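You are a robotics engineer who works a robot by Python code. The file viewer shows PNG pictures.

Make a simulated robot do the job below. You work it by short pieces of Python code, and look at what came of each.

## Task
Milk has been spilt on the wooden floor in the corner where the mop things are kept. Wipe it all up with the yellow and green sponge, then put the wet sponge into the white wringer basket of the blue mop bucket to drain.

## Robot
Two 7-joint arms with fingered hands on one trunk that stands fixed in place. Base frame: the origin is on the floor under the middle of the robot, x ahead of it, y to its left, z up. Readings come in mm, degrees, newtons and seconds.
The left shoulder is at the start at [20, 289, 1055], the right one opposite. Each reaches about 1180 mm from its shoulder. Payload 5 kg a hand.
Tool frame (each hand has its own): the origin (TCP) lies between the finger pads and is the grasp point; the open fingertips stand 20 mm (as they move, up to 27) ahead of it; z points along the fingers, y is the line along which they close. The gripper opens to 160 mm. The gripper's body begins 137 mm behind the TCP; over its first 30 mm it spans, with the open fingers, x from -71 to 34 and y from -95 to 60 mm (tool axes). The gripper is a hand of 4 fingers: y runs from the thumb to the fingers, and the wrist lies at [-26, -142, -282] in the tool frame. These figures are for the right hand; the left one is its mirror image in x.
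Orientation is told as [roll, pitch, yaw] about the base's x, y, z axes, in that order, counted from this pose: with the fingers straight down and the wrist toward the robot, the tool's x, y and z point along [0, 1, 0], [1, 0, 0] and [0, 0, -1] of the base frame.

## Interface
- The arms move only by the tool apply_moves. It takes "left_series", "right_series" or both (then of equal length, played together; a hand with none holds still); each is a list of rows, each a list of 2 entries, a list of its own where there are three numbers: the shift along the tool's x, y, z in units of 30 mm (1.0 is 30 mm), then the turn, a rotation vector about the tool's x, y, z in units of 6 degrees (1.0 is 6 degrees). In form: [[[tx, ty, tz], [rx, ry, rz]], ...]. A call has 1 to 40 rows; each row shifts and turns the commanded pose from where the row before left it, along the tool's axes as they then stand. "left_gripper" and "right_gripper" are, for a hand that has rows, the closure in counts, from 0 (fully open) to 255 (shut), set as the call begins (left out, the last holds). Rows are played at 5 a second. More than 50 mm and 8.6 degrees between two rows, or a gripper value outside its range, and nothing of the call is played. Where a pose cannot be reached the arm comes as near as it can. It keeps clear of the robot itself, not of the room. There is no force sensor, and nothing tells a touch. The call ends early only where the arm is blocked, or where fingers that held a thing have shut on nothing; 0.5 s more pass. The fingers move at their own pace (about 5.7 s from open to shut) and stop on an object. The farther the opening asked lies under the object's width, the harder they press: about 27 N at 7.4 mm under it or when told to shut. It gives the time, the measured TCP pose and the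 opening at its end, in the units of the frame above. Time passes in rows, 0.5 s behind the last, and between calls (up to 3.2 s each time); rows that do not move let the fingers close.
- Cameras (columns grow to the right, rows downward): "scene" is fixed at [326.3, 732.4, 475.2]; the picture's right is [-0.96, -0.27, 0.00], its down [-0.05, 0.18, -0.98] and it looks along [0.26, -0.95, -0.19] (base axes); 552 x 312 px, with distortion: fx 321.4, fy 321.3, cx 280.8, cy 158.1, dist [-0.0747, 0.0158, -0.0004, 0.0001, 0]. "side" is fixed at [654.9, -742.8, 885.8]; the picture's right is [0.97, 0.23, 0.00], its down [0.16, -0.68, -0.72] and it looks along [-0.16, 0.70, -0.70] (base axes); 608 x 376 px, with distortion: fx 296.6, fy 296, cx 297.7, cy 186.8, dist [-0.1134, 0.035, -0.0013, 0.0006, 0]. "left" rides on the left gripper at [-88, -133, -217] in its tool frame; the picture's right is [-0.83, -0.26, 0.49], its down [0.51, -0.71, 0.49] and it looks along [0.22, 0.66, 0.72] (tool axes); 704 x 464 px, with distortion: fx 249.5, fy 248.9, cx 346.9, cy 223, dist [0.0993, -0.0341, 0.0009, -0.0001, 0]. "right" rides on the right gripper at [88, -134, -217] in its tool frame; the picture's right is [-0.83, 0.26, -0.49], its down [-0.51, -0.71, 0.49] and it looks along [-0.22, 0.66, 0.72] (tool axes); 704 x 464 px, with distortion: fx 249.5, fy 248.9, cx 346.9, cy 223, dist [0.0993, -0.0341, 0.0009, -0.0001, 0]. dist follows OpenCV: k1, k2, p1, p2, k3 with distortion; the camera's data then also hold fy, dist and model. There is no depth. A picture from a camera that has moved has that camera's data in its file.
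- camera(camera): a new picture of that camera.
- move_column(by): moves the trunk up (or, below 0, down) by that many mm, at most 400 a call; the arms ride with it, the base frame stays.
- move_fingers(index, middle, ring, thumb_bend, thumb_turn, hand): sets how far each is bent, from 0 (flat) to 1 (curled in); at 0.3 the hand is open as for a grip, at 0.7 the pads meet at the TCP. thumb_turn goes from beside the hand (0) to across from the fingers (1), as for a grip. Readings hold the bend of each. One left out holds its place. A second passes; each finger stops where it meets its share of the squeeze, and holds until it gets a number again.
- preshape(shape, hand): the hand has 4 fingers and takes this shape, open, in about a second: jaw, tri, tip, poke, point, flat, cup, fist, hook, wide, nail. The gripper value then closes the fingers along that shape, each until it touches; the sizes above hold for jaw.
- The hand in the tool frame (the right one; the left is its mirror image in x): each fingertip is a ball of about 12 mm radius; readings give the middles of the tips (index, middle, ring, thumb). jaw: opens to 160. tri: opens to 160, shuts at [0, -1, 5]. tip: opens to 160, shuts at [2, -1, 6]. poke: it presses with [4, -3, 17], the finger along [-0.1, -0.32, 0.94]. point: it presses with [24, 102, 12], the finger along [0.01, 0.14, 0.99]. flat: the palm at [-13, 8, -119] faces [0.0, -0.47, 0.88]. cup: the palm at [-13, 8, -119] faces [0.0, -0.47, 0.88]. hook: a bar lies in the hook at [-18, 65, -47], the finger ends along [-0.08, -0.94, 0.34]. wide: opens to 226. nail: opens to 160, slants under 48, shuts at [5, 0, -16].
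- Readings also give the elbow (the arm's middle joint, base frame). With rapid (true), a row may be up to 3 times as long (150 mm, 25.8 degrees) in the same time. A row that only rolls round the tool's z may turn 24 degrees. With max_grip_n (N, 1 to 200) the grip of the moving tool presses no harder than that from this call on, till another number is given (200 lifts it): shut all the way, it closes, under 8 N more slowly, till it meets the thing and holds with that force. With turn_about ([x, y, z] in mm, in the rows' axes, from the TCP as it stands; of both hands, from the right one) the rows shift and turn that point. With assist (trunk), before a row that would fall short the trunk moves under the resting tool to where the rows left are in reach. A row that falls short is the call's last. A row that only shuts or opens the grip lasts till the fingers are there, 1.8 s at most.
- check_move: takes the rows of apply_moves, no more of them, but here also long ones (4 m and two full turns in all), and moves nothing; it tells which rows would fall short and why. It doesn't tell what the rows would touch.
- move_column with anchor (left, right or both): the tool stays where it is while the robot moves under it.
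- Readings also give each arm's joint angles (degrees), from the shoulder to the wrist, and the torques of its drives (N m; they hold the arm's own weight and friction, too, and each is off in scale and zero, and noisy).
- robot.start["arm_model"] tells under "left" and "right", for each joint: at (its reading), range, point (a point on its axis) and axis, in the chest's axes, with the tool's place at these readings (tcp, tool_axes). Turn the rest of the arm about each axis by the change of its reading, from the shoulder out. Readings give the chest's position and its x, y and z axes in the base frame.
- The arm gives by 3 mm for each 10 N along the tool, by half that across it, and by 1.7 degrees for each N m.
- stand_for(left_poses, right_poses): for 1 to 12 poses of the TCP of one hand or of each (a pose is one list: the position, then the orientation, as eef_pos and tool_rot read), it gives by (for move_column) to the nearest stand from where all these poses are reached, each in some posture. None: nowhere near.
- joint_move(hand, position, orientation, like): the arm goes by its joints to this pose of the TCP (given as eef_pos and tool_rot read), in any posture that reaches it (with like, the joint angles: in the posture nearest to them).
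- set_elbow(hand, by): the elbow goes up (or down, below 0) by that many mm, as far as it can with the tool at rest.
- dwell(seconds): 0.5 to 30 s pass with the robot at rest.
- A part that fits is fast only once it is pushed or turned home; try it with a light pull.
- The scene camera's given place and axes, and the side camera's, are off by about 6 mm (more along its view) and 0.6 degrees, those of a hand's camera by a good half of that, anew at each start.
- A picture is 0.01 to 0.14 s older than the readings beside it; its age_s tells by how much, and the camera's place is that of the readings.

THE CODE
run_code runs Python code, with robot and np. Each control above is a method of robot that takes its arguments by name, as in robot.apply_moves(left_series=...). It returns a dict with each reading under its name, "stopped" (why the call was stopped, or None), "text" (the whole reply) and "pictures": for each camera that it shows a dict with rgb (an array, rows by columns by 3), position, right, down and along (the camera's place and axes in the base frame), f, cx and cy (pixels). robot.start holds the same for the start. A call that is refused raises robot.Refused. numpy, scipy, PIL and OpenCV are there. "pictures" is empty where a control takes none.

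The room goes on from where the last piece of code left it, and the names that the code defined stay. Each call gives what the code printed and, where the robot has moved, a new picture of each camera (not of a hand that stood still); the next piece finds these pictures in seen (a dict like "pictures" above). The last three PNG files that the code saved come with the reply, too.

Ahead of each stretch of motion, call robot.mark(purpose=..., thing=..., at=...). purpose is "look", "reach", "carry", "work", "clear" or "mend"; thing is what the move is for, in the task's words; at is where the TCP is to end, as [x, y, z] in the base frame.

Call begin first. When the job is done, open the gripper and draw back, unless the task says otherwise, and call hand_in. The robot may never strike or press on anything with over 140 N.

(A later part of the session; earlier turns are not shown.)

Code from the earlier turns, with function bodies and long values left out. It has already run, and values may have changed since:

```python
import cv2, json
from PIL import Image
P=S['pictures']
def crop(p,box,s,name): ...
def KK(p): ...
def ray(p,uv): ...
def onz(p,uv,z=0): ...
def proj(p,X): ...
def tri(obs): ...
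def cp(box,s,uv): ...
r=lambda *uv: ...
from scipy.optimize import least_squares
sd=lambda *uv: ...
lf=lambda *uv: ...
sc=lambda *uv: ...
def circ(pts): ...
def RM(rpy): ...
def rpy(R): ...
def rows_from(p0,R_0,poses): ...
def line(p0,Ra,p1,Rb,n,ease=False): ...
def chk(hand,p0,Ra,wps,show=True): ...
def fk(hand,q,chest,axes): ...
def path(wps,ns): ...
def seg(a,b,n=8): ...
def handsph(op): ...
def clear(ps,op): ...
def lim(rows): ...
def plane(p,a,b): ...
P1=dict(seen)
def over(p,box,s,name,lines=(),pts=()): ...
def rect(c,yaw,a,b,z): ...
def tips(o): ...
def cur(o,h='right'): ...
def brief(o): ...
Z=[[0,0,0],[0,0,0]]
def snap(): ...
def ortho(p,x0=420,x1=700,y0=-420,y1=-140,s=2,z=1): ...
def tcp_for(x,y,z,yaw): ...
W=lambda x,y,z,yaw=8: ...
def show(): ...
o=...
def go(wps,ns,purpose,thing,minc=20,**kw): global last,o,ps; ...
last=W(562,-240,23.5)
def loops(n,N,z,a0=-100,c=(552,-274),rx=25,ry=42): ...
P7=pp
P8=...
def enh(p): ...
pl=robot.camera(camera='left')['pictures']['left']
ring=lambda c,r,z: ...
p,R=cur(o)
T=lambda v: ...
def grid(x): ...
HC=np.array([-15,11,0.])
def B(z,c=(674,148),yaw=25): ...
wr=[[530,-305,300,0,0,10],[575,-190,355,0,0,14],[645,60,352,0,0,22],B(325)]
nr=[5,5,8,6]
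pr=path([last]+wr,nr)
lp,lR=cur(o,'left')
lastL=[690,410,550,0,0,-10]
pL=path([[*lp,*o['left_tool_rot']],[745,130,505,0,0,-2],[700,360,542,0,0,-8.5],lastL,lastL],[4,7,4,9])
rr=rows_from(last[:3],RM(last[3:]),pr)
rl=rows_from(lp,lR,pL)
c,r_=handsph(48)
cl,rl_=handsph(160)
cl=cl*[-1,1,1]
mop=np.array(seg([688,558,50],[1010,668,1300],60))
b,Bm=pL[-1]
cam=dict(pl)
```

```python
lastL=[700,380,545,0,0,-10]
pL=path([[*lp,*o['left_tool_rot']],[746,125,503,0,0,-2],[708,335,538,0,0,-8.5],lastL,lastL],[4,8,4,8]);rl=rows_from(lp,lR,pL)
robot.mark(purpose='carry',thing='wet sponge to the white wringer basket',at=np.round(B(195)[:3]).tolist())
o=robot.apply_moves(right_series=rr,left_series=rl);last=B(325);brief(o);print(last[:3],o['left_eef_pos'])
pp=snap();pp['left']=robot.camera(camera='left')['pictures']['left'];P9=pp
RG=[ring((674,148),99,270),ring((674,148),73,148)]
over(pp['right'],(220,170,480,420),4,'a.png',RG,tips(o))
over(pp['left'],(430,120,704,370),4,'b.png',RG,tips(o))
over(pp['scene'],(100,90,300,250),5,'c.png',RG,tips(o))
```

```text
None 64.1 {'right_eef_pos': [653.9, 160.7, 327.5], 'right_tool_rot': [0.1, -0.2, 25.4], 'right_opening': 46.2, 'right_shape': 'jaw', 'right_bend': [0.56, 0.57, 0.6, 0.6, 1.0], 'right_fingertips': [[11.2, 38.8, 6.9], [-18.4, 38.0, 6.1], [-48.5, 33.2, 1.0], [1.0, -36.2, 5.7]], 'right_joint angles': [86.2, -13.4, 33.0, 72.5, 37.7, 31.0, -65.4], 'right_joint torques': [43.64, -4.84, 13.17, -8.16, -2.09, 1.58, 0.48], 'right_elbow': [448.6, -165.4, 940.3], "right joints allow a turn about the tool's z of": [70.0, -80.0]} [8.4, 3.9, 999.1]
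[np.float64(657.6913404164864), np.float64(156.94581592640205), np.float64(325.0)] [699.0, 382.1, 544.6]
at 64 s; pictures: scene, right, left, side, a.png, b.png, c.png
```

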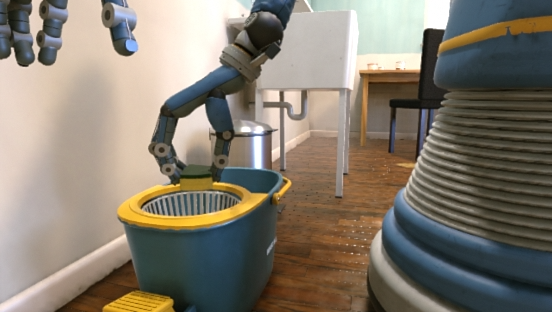

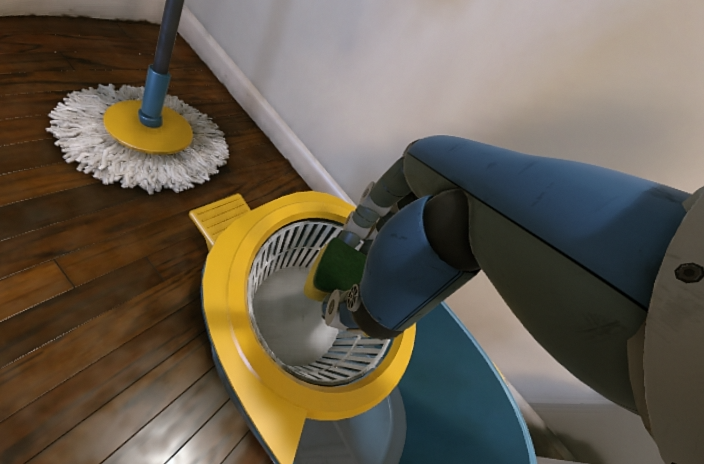

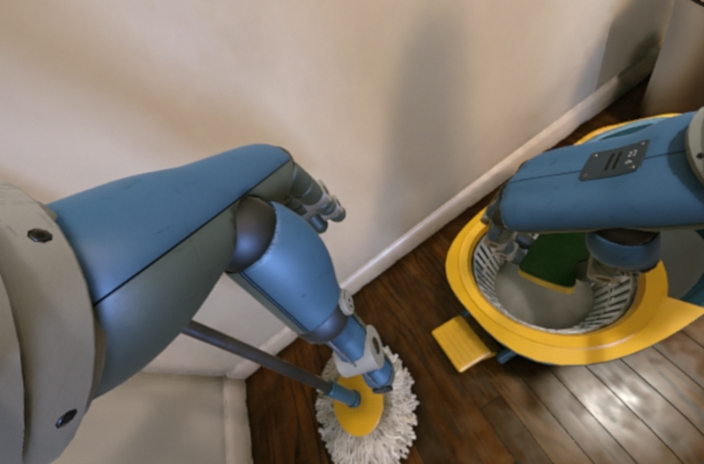

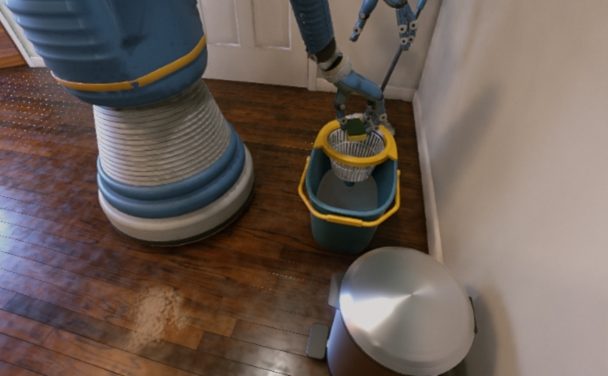

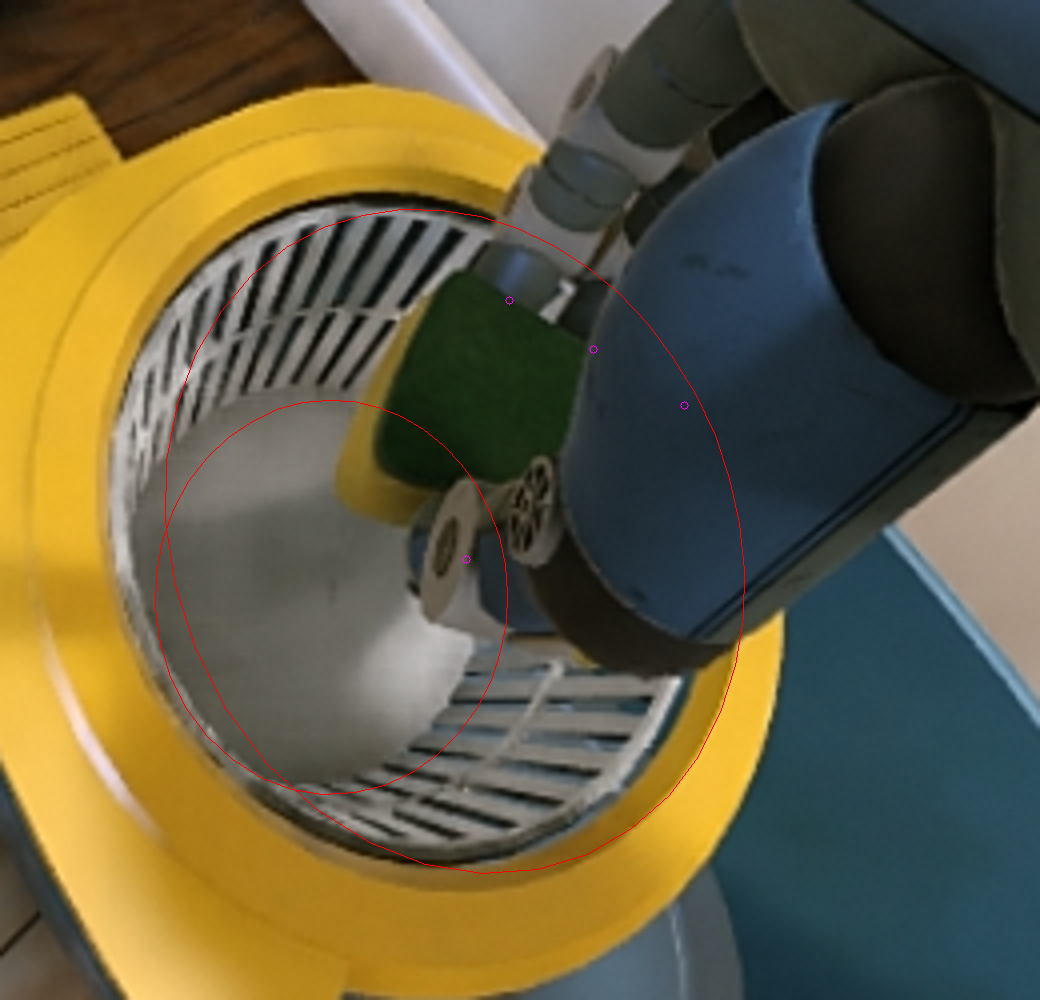

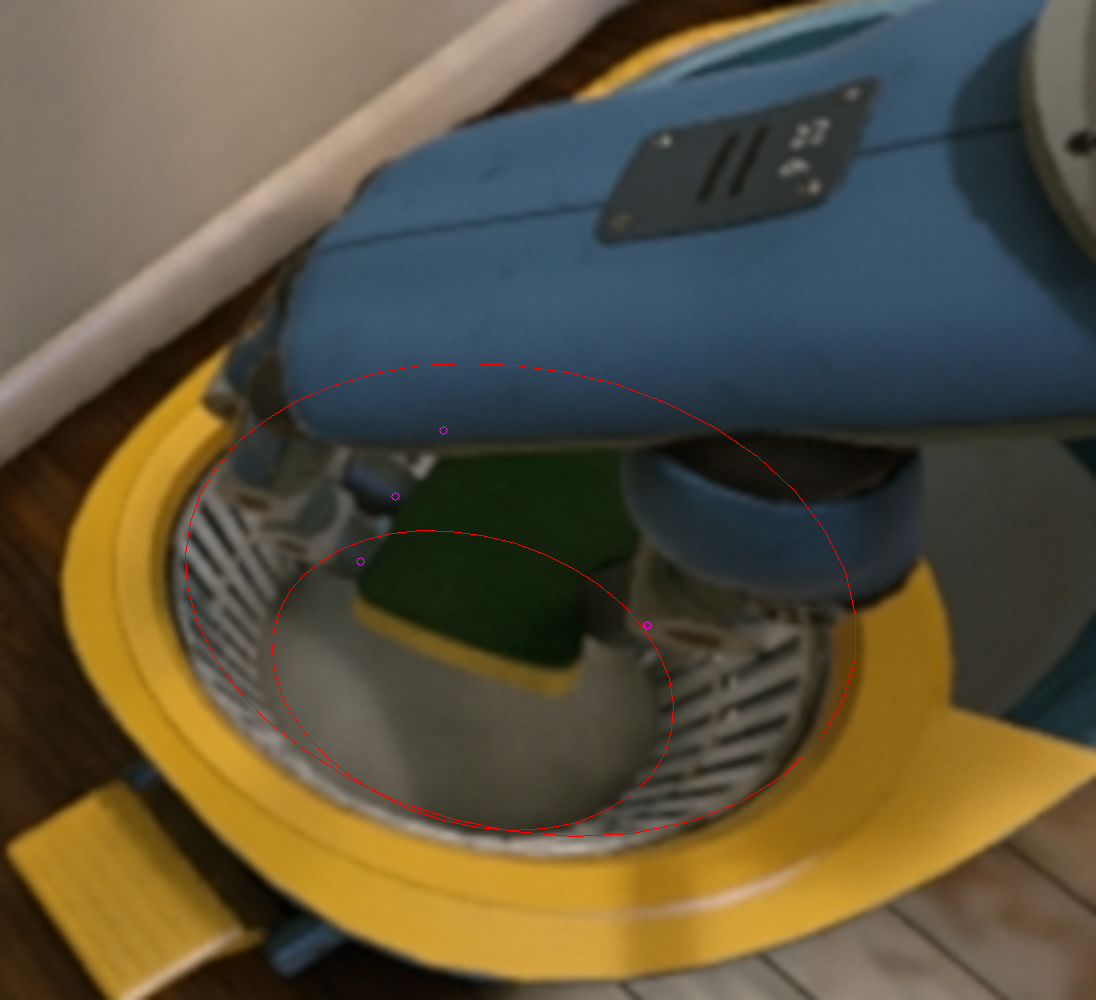

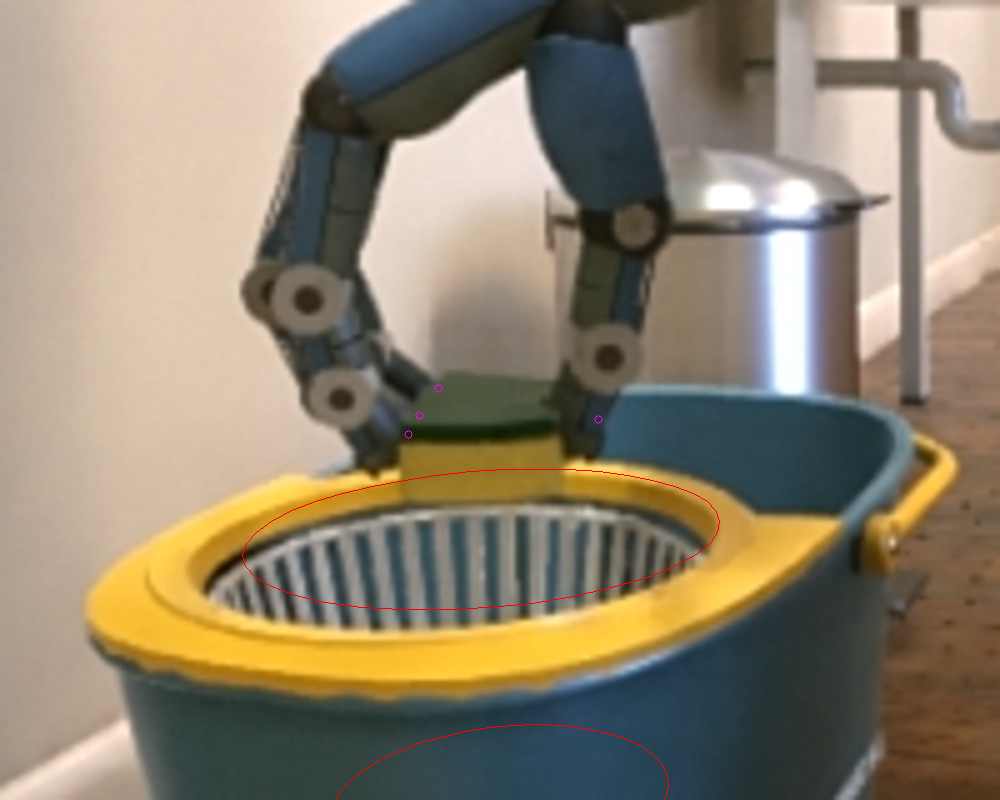

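```python
def fitring(obs,x0):
    rs=[ray(p,uv) for p,uv in obs]
    def f(q): return [np.linalg.norm((a+d*(q[2]-a[2])/d[2])[:2]-q[:2])-q[3] for a,d in rs]
    s=least_squares(f,x0);return s.x,np.abs(s.fun).max().round(1)
for off in ((0,0),(-1,4.5)):
    r9=lambda L:[(P9['right'],np.add(cp((220,170),4,uv),off)) for uv in L]
    l9=lambda L:[(P9['left'],cp((430,120),4,uv)) for uv in L]
    l8=lambda L:[(pl,cp((290,290),5,uv)) for uv in L]
    top=r9([(490,228),(400,205),(320,205),(240,240),(170,312),(125,410),(110,510),(135,635),(215,755),(320,825),(430,847),(540,825),(630,765),(680,685)])+l9([(215,470),(180,530),(178,620),(220,710),(310,790),(420,840),(540,855),(670,837),(770,780),(812,700),(815,640)])+l8([(222,420),(205,560),(235,760),(270,850),(500,205),(600,235),(700,325),(770,430),(835,640)])
    bot=r9([(345,392),(290,388),(240,402),(190,438),(150,495),(472,650),(445,705),(400,755),(345,780)])+l9([(280,595),(258,660),(275,725),(655,670),(655,735),(630,785),(590,820)])+l8([(413,530),(420,600),(447,680),(490,750),(545,810),(620,850),(700,847),(770,810),(560,328),(620,330),(700,365)])
    print(off,fitring(top,[674,150,255,97]),fitring(bot,[674,150,148,73]))
    for z in (250,255,260): print(z,circ([onz(*a,z) for a in top[:14]]))
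    for z in (130,140,150): print(z,circ([onz(*a,z) for a in bot[:9]]))
p,R=cur(o)
sc9=lambda uv:(P9['scene'],cp((100,90),5,np.add(uv,(24,-8))))
def ontool(a,x):
    q,d=ray(*a);q=R.T@(q-p);d=R.T@d;return q+d*(x-q[0])/d[0]
for n,uv,x in (('idx PIP',(309,299),25),('idx PIP out',(270,299),25),('idx DIP',(341,399),24),('mid PIP out',(240,290),-6),('thumb IP',(608,357),15),('thumb IP out',(644,357),15),('thumb MCP out',(671,215),0),('thumb tip',(578,430),1),('idx tip',(378,445),11),('sponge bot',(400,503),33),('sponge bot',(562,500),33)): print(n,ontool(sc9(uv),x))
```

```text
(0, 0) (array([675.7, 156.8, 250.2, 101.3]), np.float64(4.6)) (array([675.7, 155.3, 132.8,  75.6]), np.float64(4.4))
250 (array([675.9, 158.8, 103. ]), np.float64(1.6))
255 (array([672.8, 159.2, 101.2]), np.float64(1.5))
260 (array([669.7, 159.6,  99.5]), np.float64(1.5))
130 (array([677. , 156.8,  76.2]), np.float64(1.2))
140 (array([672.6, 157.4,  74.4]), np.float64(1.1))
150 (array([668.2, 158. ,  72.5]), np.float64(1.1))
(-1, 4.5) (array([674.6, 155.4, 247.4, 101.4]), np.float64(4.0)) (array([674.7, 153.1, 132.3,  75.4]), np.float64(4.5))
250 (array([670.4, 155.6, 101. ]), np.float64(2.3))
255 (array([667.4, 156. ,  99.3]), np.float64(2.3))
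260 (array([664.4, 156.5,  97.6]), np.float64(2.2))
130 (array([670.8, 152.5,  75.1]), np.float64(0.8))
140 (array([666.6, 153.3,  73.2]), np.float64(0.8))
150 (array([662.3, 154. ,  71.4]), np.float64(0.7))
idx PIP [ 25.   62.  -53.6]
idx PIP out [ 25.   76.5 -54. ]
idx DIP [ 24.   52.5 -13.9]
mid PIP out [ -6.   94.2 -53.4]
thumb IP [ 15.  -51.1 -25.8]
thumb IP out [ 15.  -65.4 -25.4]
thumb MCP out [  0.  -78.1 -81. ]
thumb tip [  1.  -38.    7.1]
idx tip [11.  41.3  8.1]
sponge bot [33.  31.1 26.4]
sponge bot [ 33.  -31.4  27.8]
at 64 s; pictures: none, as the robot has not moved
```

```python
HC=np.array([-14,9,0.]);C=(672.5,155)
last=[*o['right_eef_pos'],*o['right_tool_rot']]
def views():
    pp=snap();pp['left']=robot.camera(camera='left')['pictures']['left']
    crop(pp['right'],(220,110,520,400),3,'a.png');crop(pp['left'],(430,150,704,370),4,'b.png');crop(pp['scene'],(100,120,300,250),5,'c.png');return pp
if go([B(285,C),B(200,C),B(173,C)],[3,6,4],'carry','wet sponge into the white wringer basket',minc=10):
    pp=views()
```

```text
every row is in reach (np.float64(15.8), np.float64(0.2)) [ 48 421]
None 67.3 {'right_eef_pos': [658.5, 162.8, 171.4], 'right_tool_rot': [-0.2, 0.2, 25.1], 'right_opening': 46.2, 'right_shape': 'jaw', 'right_bend': [0.56, 0.57, 0.6, 0.6, 1.0], 'right_fingertips': [[11.2, 38.8, 6.9], [-18.4, 38.0, 6.1], [-48.5, 33.2, 1.0], [1.0, -36.2, 5.7]], 'right_joint angles': [62.0, -17.3, 30.9, 39.6, 40.2, 21.8, -78.9], 'right_joint torques': [40.42, -15.84, 9.31, -8.83, -1.48, 0.82, 0.44], 'right_elbow': [376.9, -140.2, 772.2], "right joints allow a turn about the tool's z of": [20.0, -30.0]} [8.2, 3.9, 999.0]
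[658.4 163.9 173. ] [[688.9 189.4 164.3]
 [700.7 162.2 165.2]
 [709.1 133.  170.5]
 [625.3 148.3 165.8]]
at 67 s; pictures: scene, right, side, a.png, b.png, c.png
```

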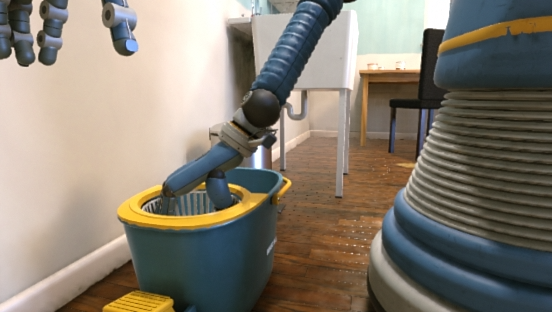

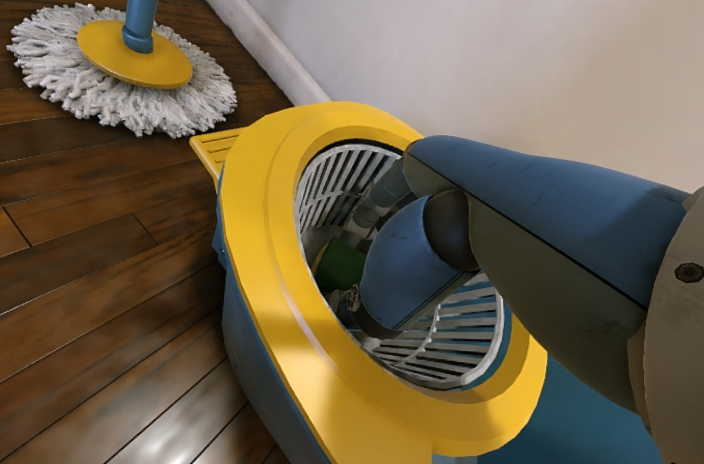

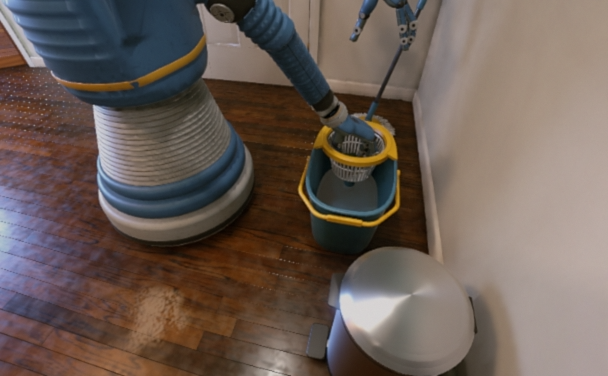

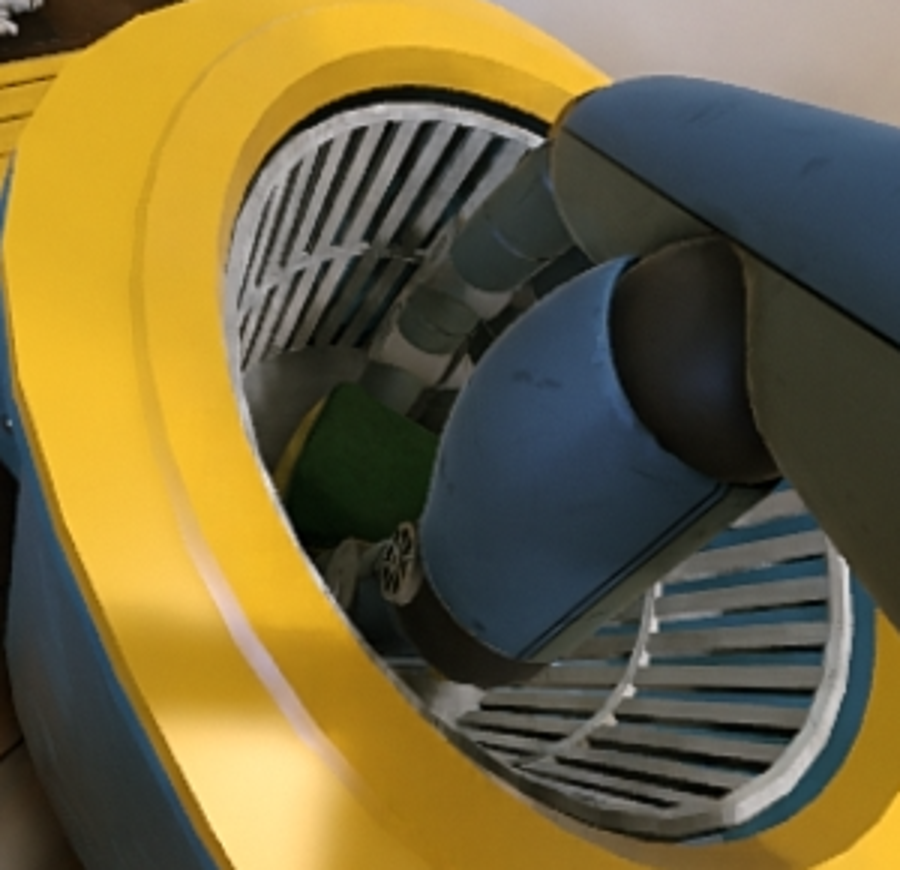

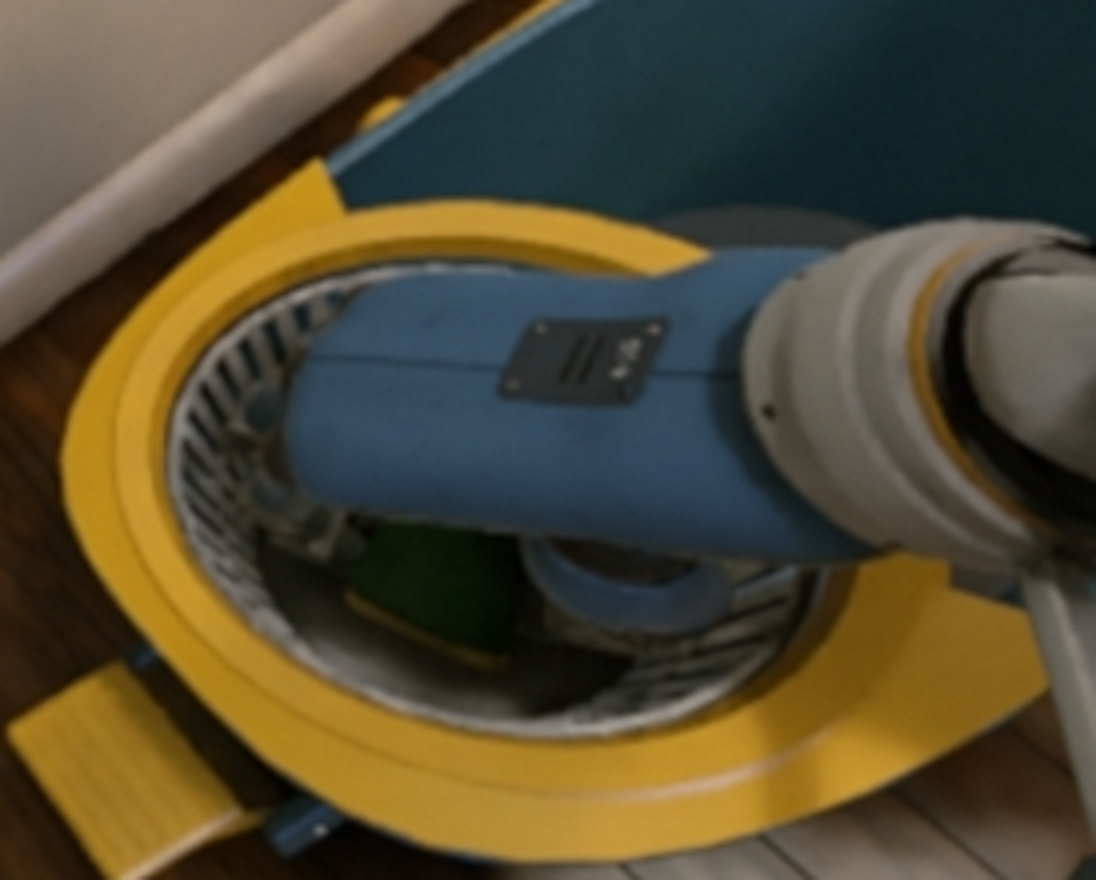

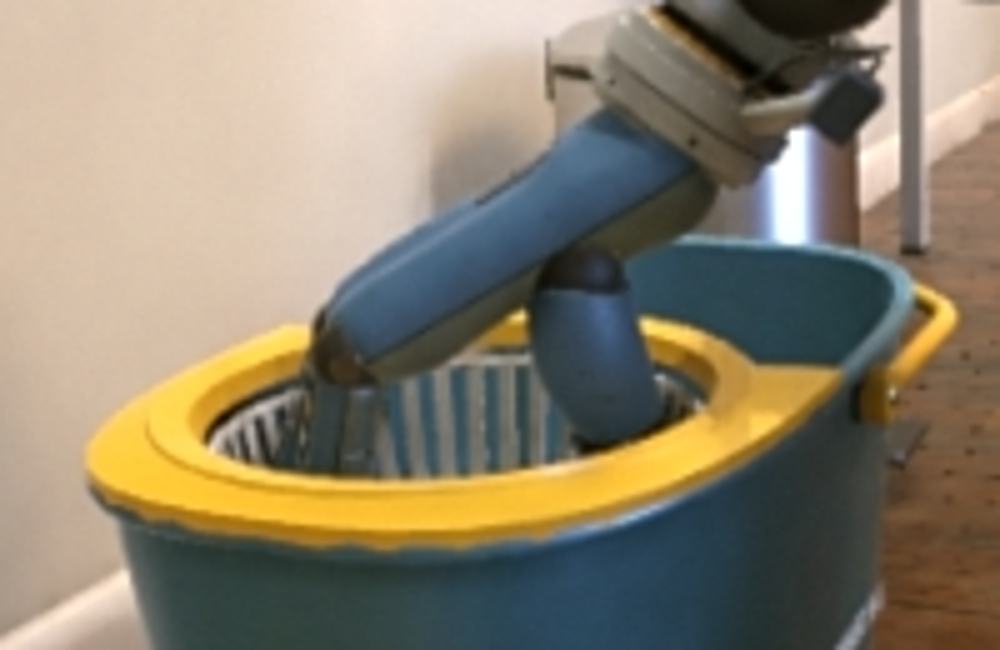

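```python
if go([B(164,C)],[2],'carry','wet sponge into the white wringer basket',minc=10):
    robot.mark(purpose='clear',thing='wet sponge',at=np.round(B(420,C)[:3]).tolist())
    o=robot.apply_moves(right_series=[Z],right_gripper=146);brief(o)
    pp=views()
```

```text
every row is in reach (np.float64(4.5), np.float64(0.0)) [ 51 421]
None 68.1 {'right_eef_pos': [659.1, 161.1, 163.3], 'right_tool_rot': [-0.1, 0.1, 25.0], 'right_opening': 46.2, 'right_shape': 'jaw', 'right_bend': [0.56, 0.57, 0.6, 0.6, 1.0], 'right_fingertips': [[11.2, 38.8, 6.9], [-18.4, 38.0, 6.1], [-48.5, 33.2, 1.0], [1.0, -36.2, 5.7]], 'right_joint angles': [60.4, -17.8, 30.2, 37.0, 40.8, 20.7, -79.7], 'right_joint torques': [39.31, -15.85, 8.08, -10.07, -1.31, 0.6, 0.32], 'right_elbow': [371.0, -136.2, 765.1], "right joints allow a turn about the tool's z of": [20.0, -30.0]} [8.2, 3.5, 996.3]
[658.4 163.9 164. ] [[689.5 187.6 156.3]
 [701.3 160.5 157.2]
 [709.7 131.2 162.3]
 [625.9 146.7 157.7]]
None 70.9 {'right_eef_pos': [659.9, 162.1, 163.5], 'right_tool_rot': [-0.3, 0.1, 25.0], 'right_opening': 52.6, 'right_shape': 'jaw', 'right_bend': [0.58, 0.58, 0.6, 0.56, 1.0], 'right_fingertips': [[10.7, 36.2, 6.1], [-18.9, 36.8, 5.7], [-48.5, 33.2, 1.0], [0.8, -41.9, 4.2]], 'right_joint angles': [60.3, -18.0, 30.0, 36.5, 41.5, 20.7, -80.4], 'right_joint torques': [39.14, -15.32, 7.83, -8.26, -1.21, 0.59, 0.36], 'right_elbow': [371.9, -135.2, 765.1], "right joints allow a turn about the tool's z of": [20.0, -30.0]} [8.7, 3.6, 996.3]
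at 71 s; pictures: scene, right, side, a.png, b.png, c.png
```

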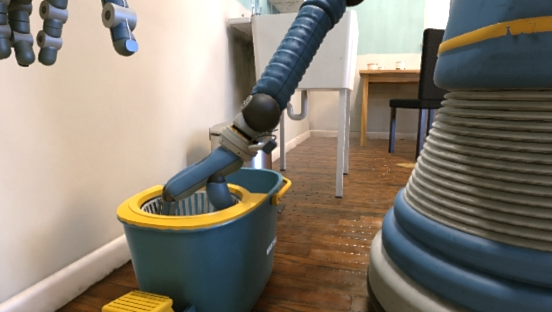

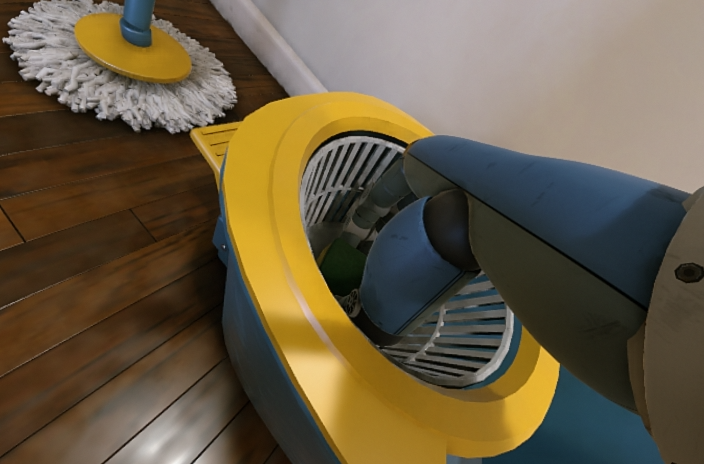

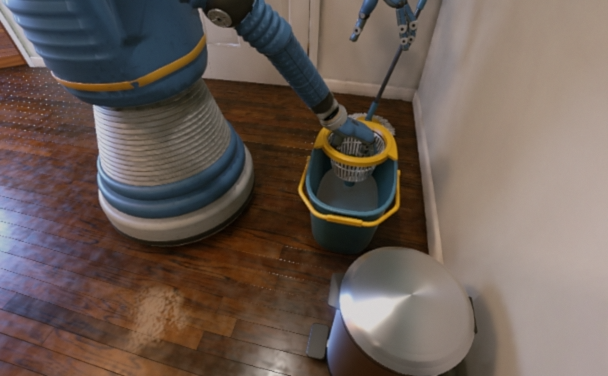

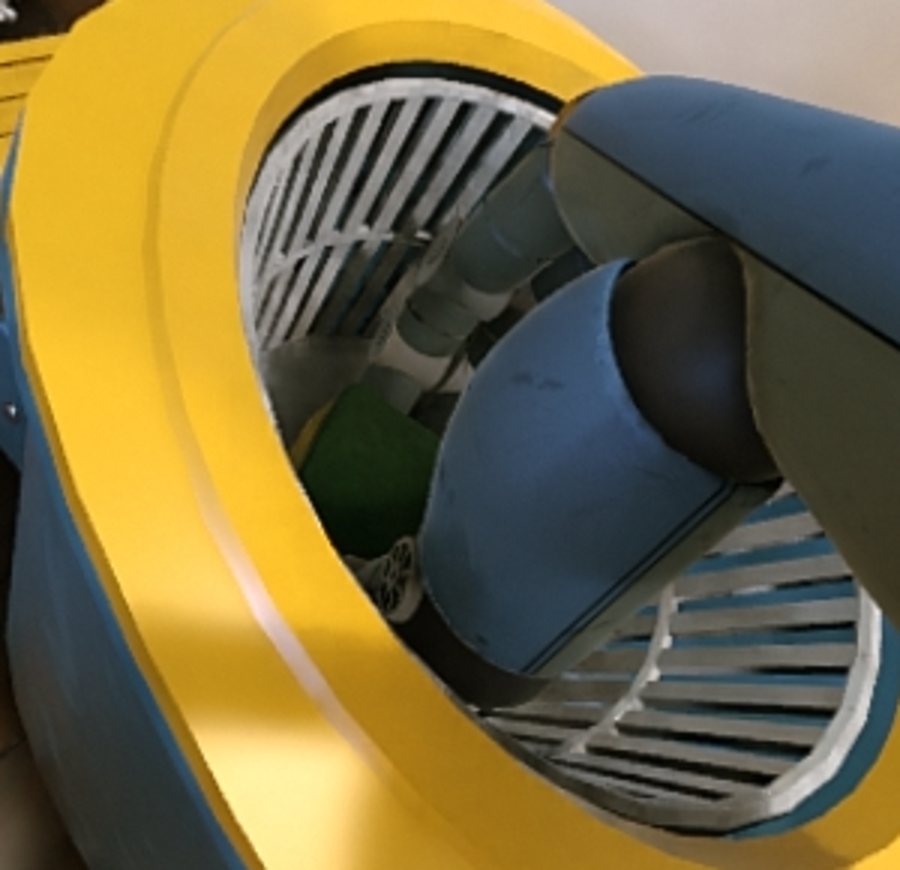

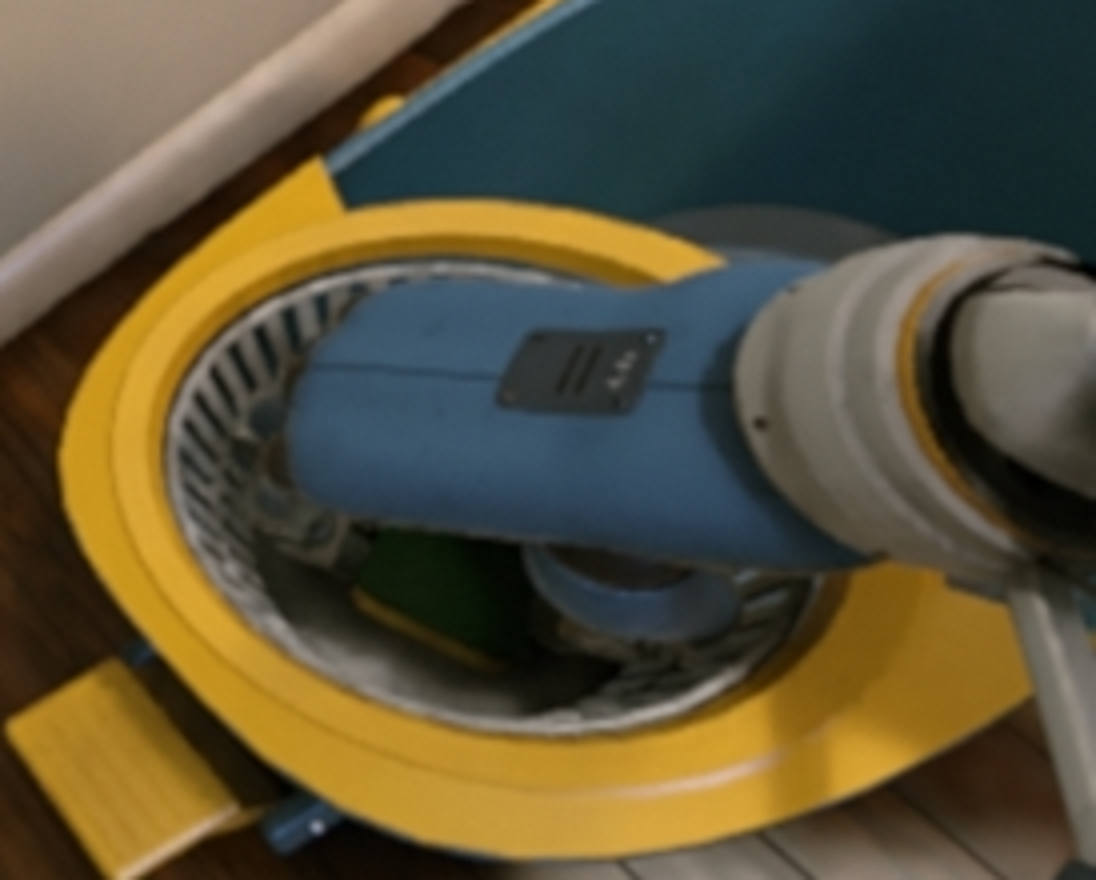

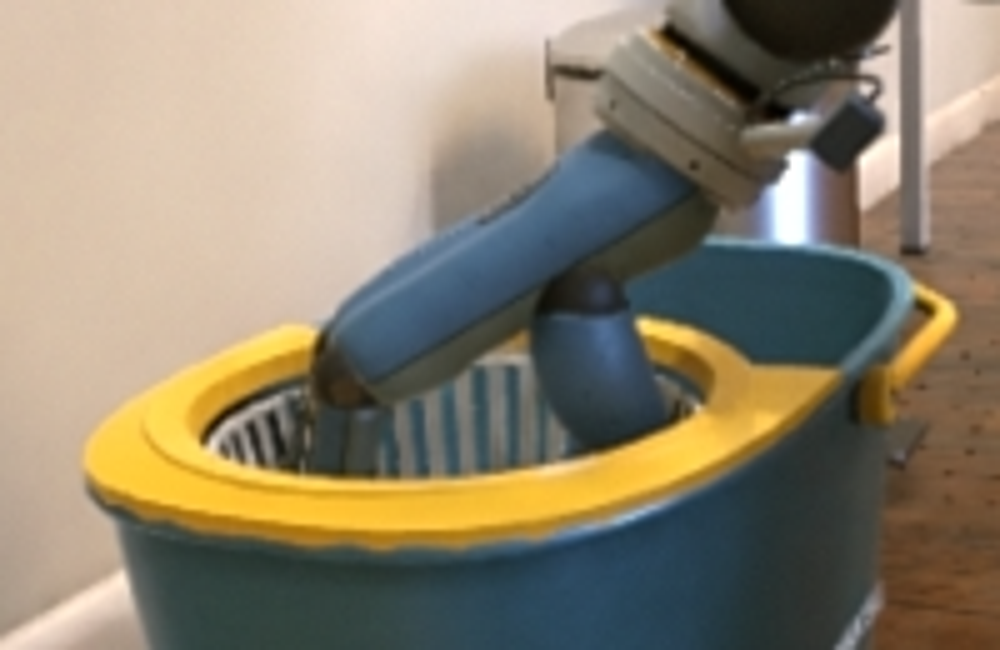

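```python
o=robot.dwell(seconds=0.5);brief(o)
pp=views()
def shift(a,b,box):
    g=lambda p:cv2.cvtColor(p['rgb'],cv2.COLOR_RGB2GRAY)[box[1]:box[3],box[0]:box[2]].astype(np.float32)
    w=np.eye(2,3,dtype=np.float32);_,w=cv2.findTransformECC(g(a),g(b),w,cv2.MOTION_TRANSLATION);return w[:,2].round(2).tolist()
print(shift(P8['scene'],pp['scene'],(108,200,140,240)),shift(P8['scene'],pp['scene'],(100,285,180,312)),shift(P8['side'],pp['side'],(295,195,405,232)))
crop(pp['side'],(305,100,405,195),10,'c.png')
```

```text
None 71.4 {'right_eef_pos': [659.9, 161.7, 163.6], 'right_tool_rot': [-0.1, 0.2, 24.9], 'right_opening': 51.2, 'right_shape': 'jaw', 'right_bend': [0.58, 0.59, 0.61, 0.57, 1.0], 'right_fingertips': [[10.7, 36.2, 6.1], [-19.1, 34.9, 6.0], [-48.5, 31.2, 0.1], [1.3, -44.1, 5.6]], 'right_joint angles': [60.3, -17.9, 30.0, 36.5, 41.8, 20.4, -80.6], 'right_joint torques': [38.12, -16.33, 8.29, -8.59, -1.04, 0.32, 0.31], 'right_elbow': [371.9, -135.2, 765.1]} [8.6, 3.5, 996.3]
[-0.5899999737739563, 0.09000000357627869] [-1.6799999475479126, 0.0] [0.05999999865889549, 0.0]
at 71 s; pictures: scene, side, a.png, b.png, c.png
```

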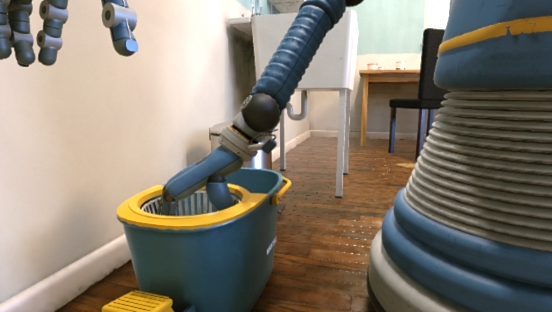

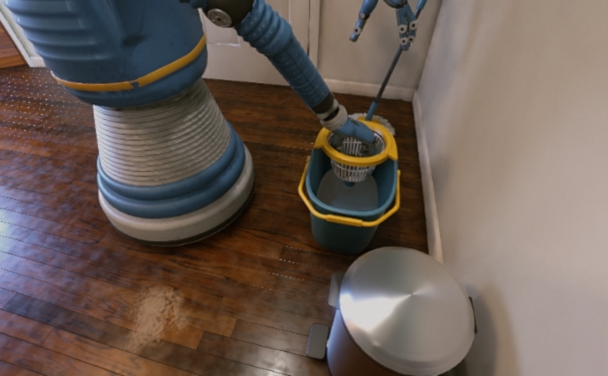

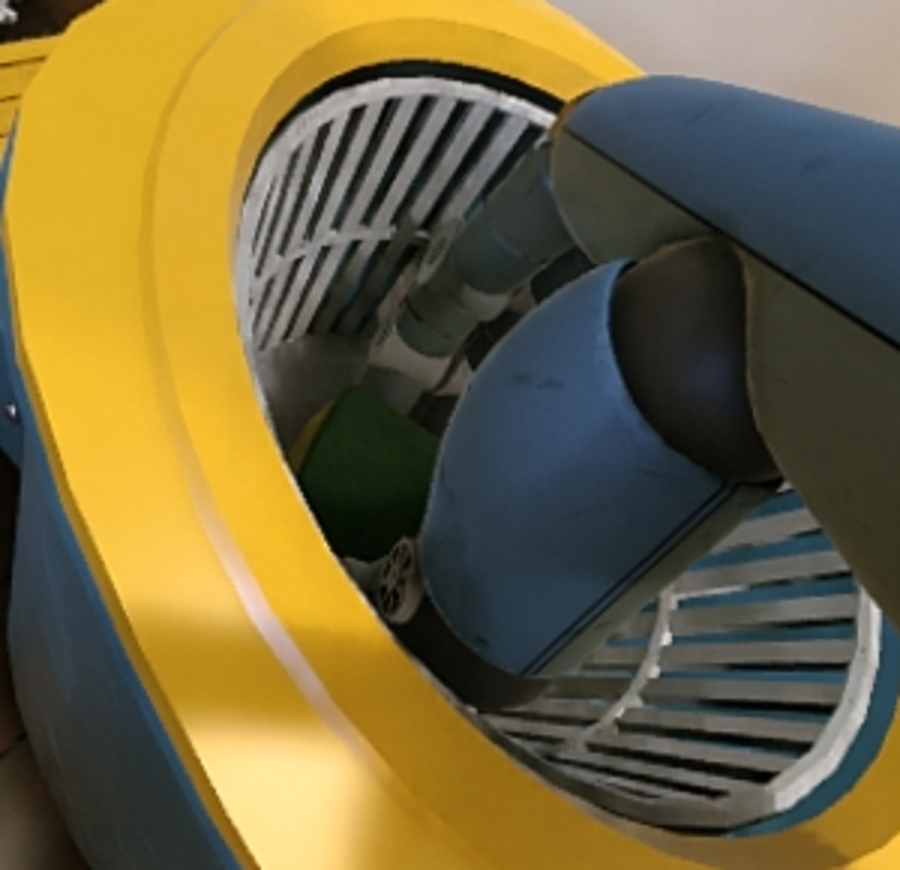

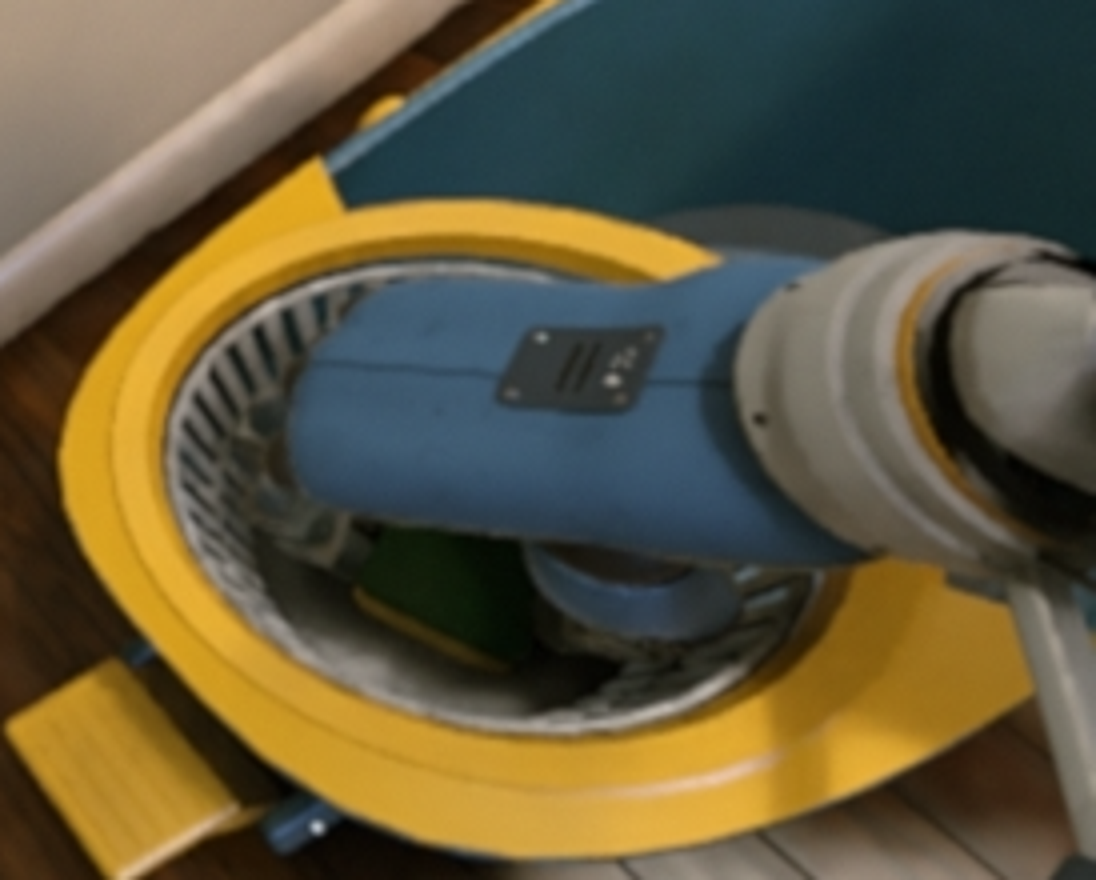

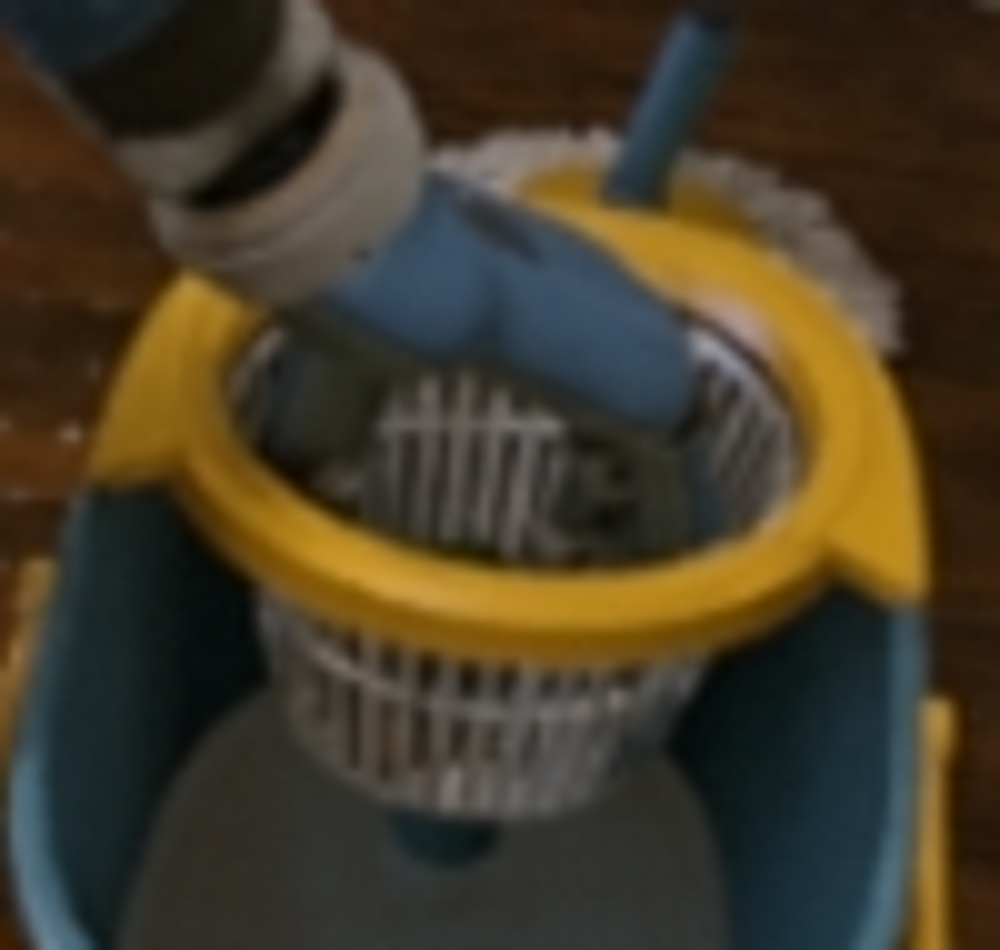

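```python
HC=np.array([-14,12,0.])
if go([B(186,C)],[5],'clear','wet sponge',minc=10,right_gripper=146):
    pp=views()
    print(shift(P8['scene'],pp['scene'],(108,200,140,240)),shift(P8['scene'],pp['scene'],(100,285,180,312)))
```

```text
every row is in reach (np.float64(4.4), np.float64(0.0)) [ 48 421]
None 73.7 {'right_eef_pos': [654.3, 160.6, 183.9], 'right_tool_rot': [-0.2, 0.0, 25.0], 'right_opening': 45.8, 'right_shape': 'jaw', 'right_bend': [0.59, 0.6, 0.62, 0.57, 1.0], 'right_fingertips': [[11.2, 33.7, 5.7], [-19.0, 31.8, 8.0], [-49.5, 28.3, 1.3], [1.3, -44.1, 5.6]], 'right_joint angles': [64.9, -15.8, 32.1, 45.6, 36.2, 24.3, -74.8], 'right_joint torques': [40.89, -14.18, 9.95, -7.39, -1.39, 0.85, 0.43], 'right_elbow': [392.8, -149.2, 789.9], "right joints allow a turn about the tool's z of": [30.0, -40.0]} [8.6, 3.5, 996.3]
[655.7 162.6 186. ] [[680.1 185.  178.2]
 [691.2 156.8 176. ]
 [700.9 127.7 182.8]
 [613.8 143.1 178.3]]
[-0.25999999046325684, 0.4399999976158142] [-1.6699999570846558, 0.009999999776482582]
at 74 s; pictures: scene, right, side, a.png, b.png, c.png
```

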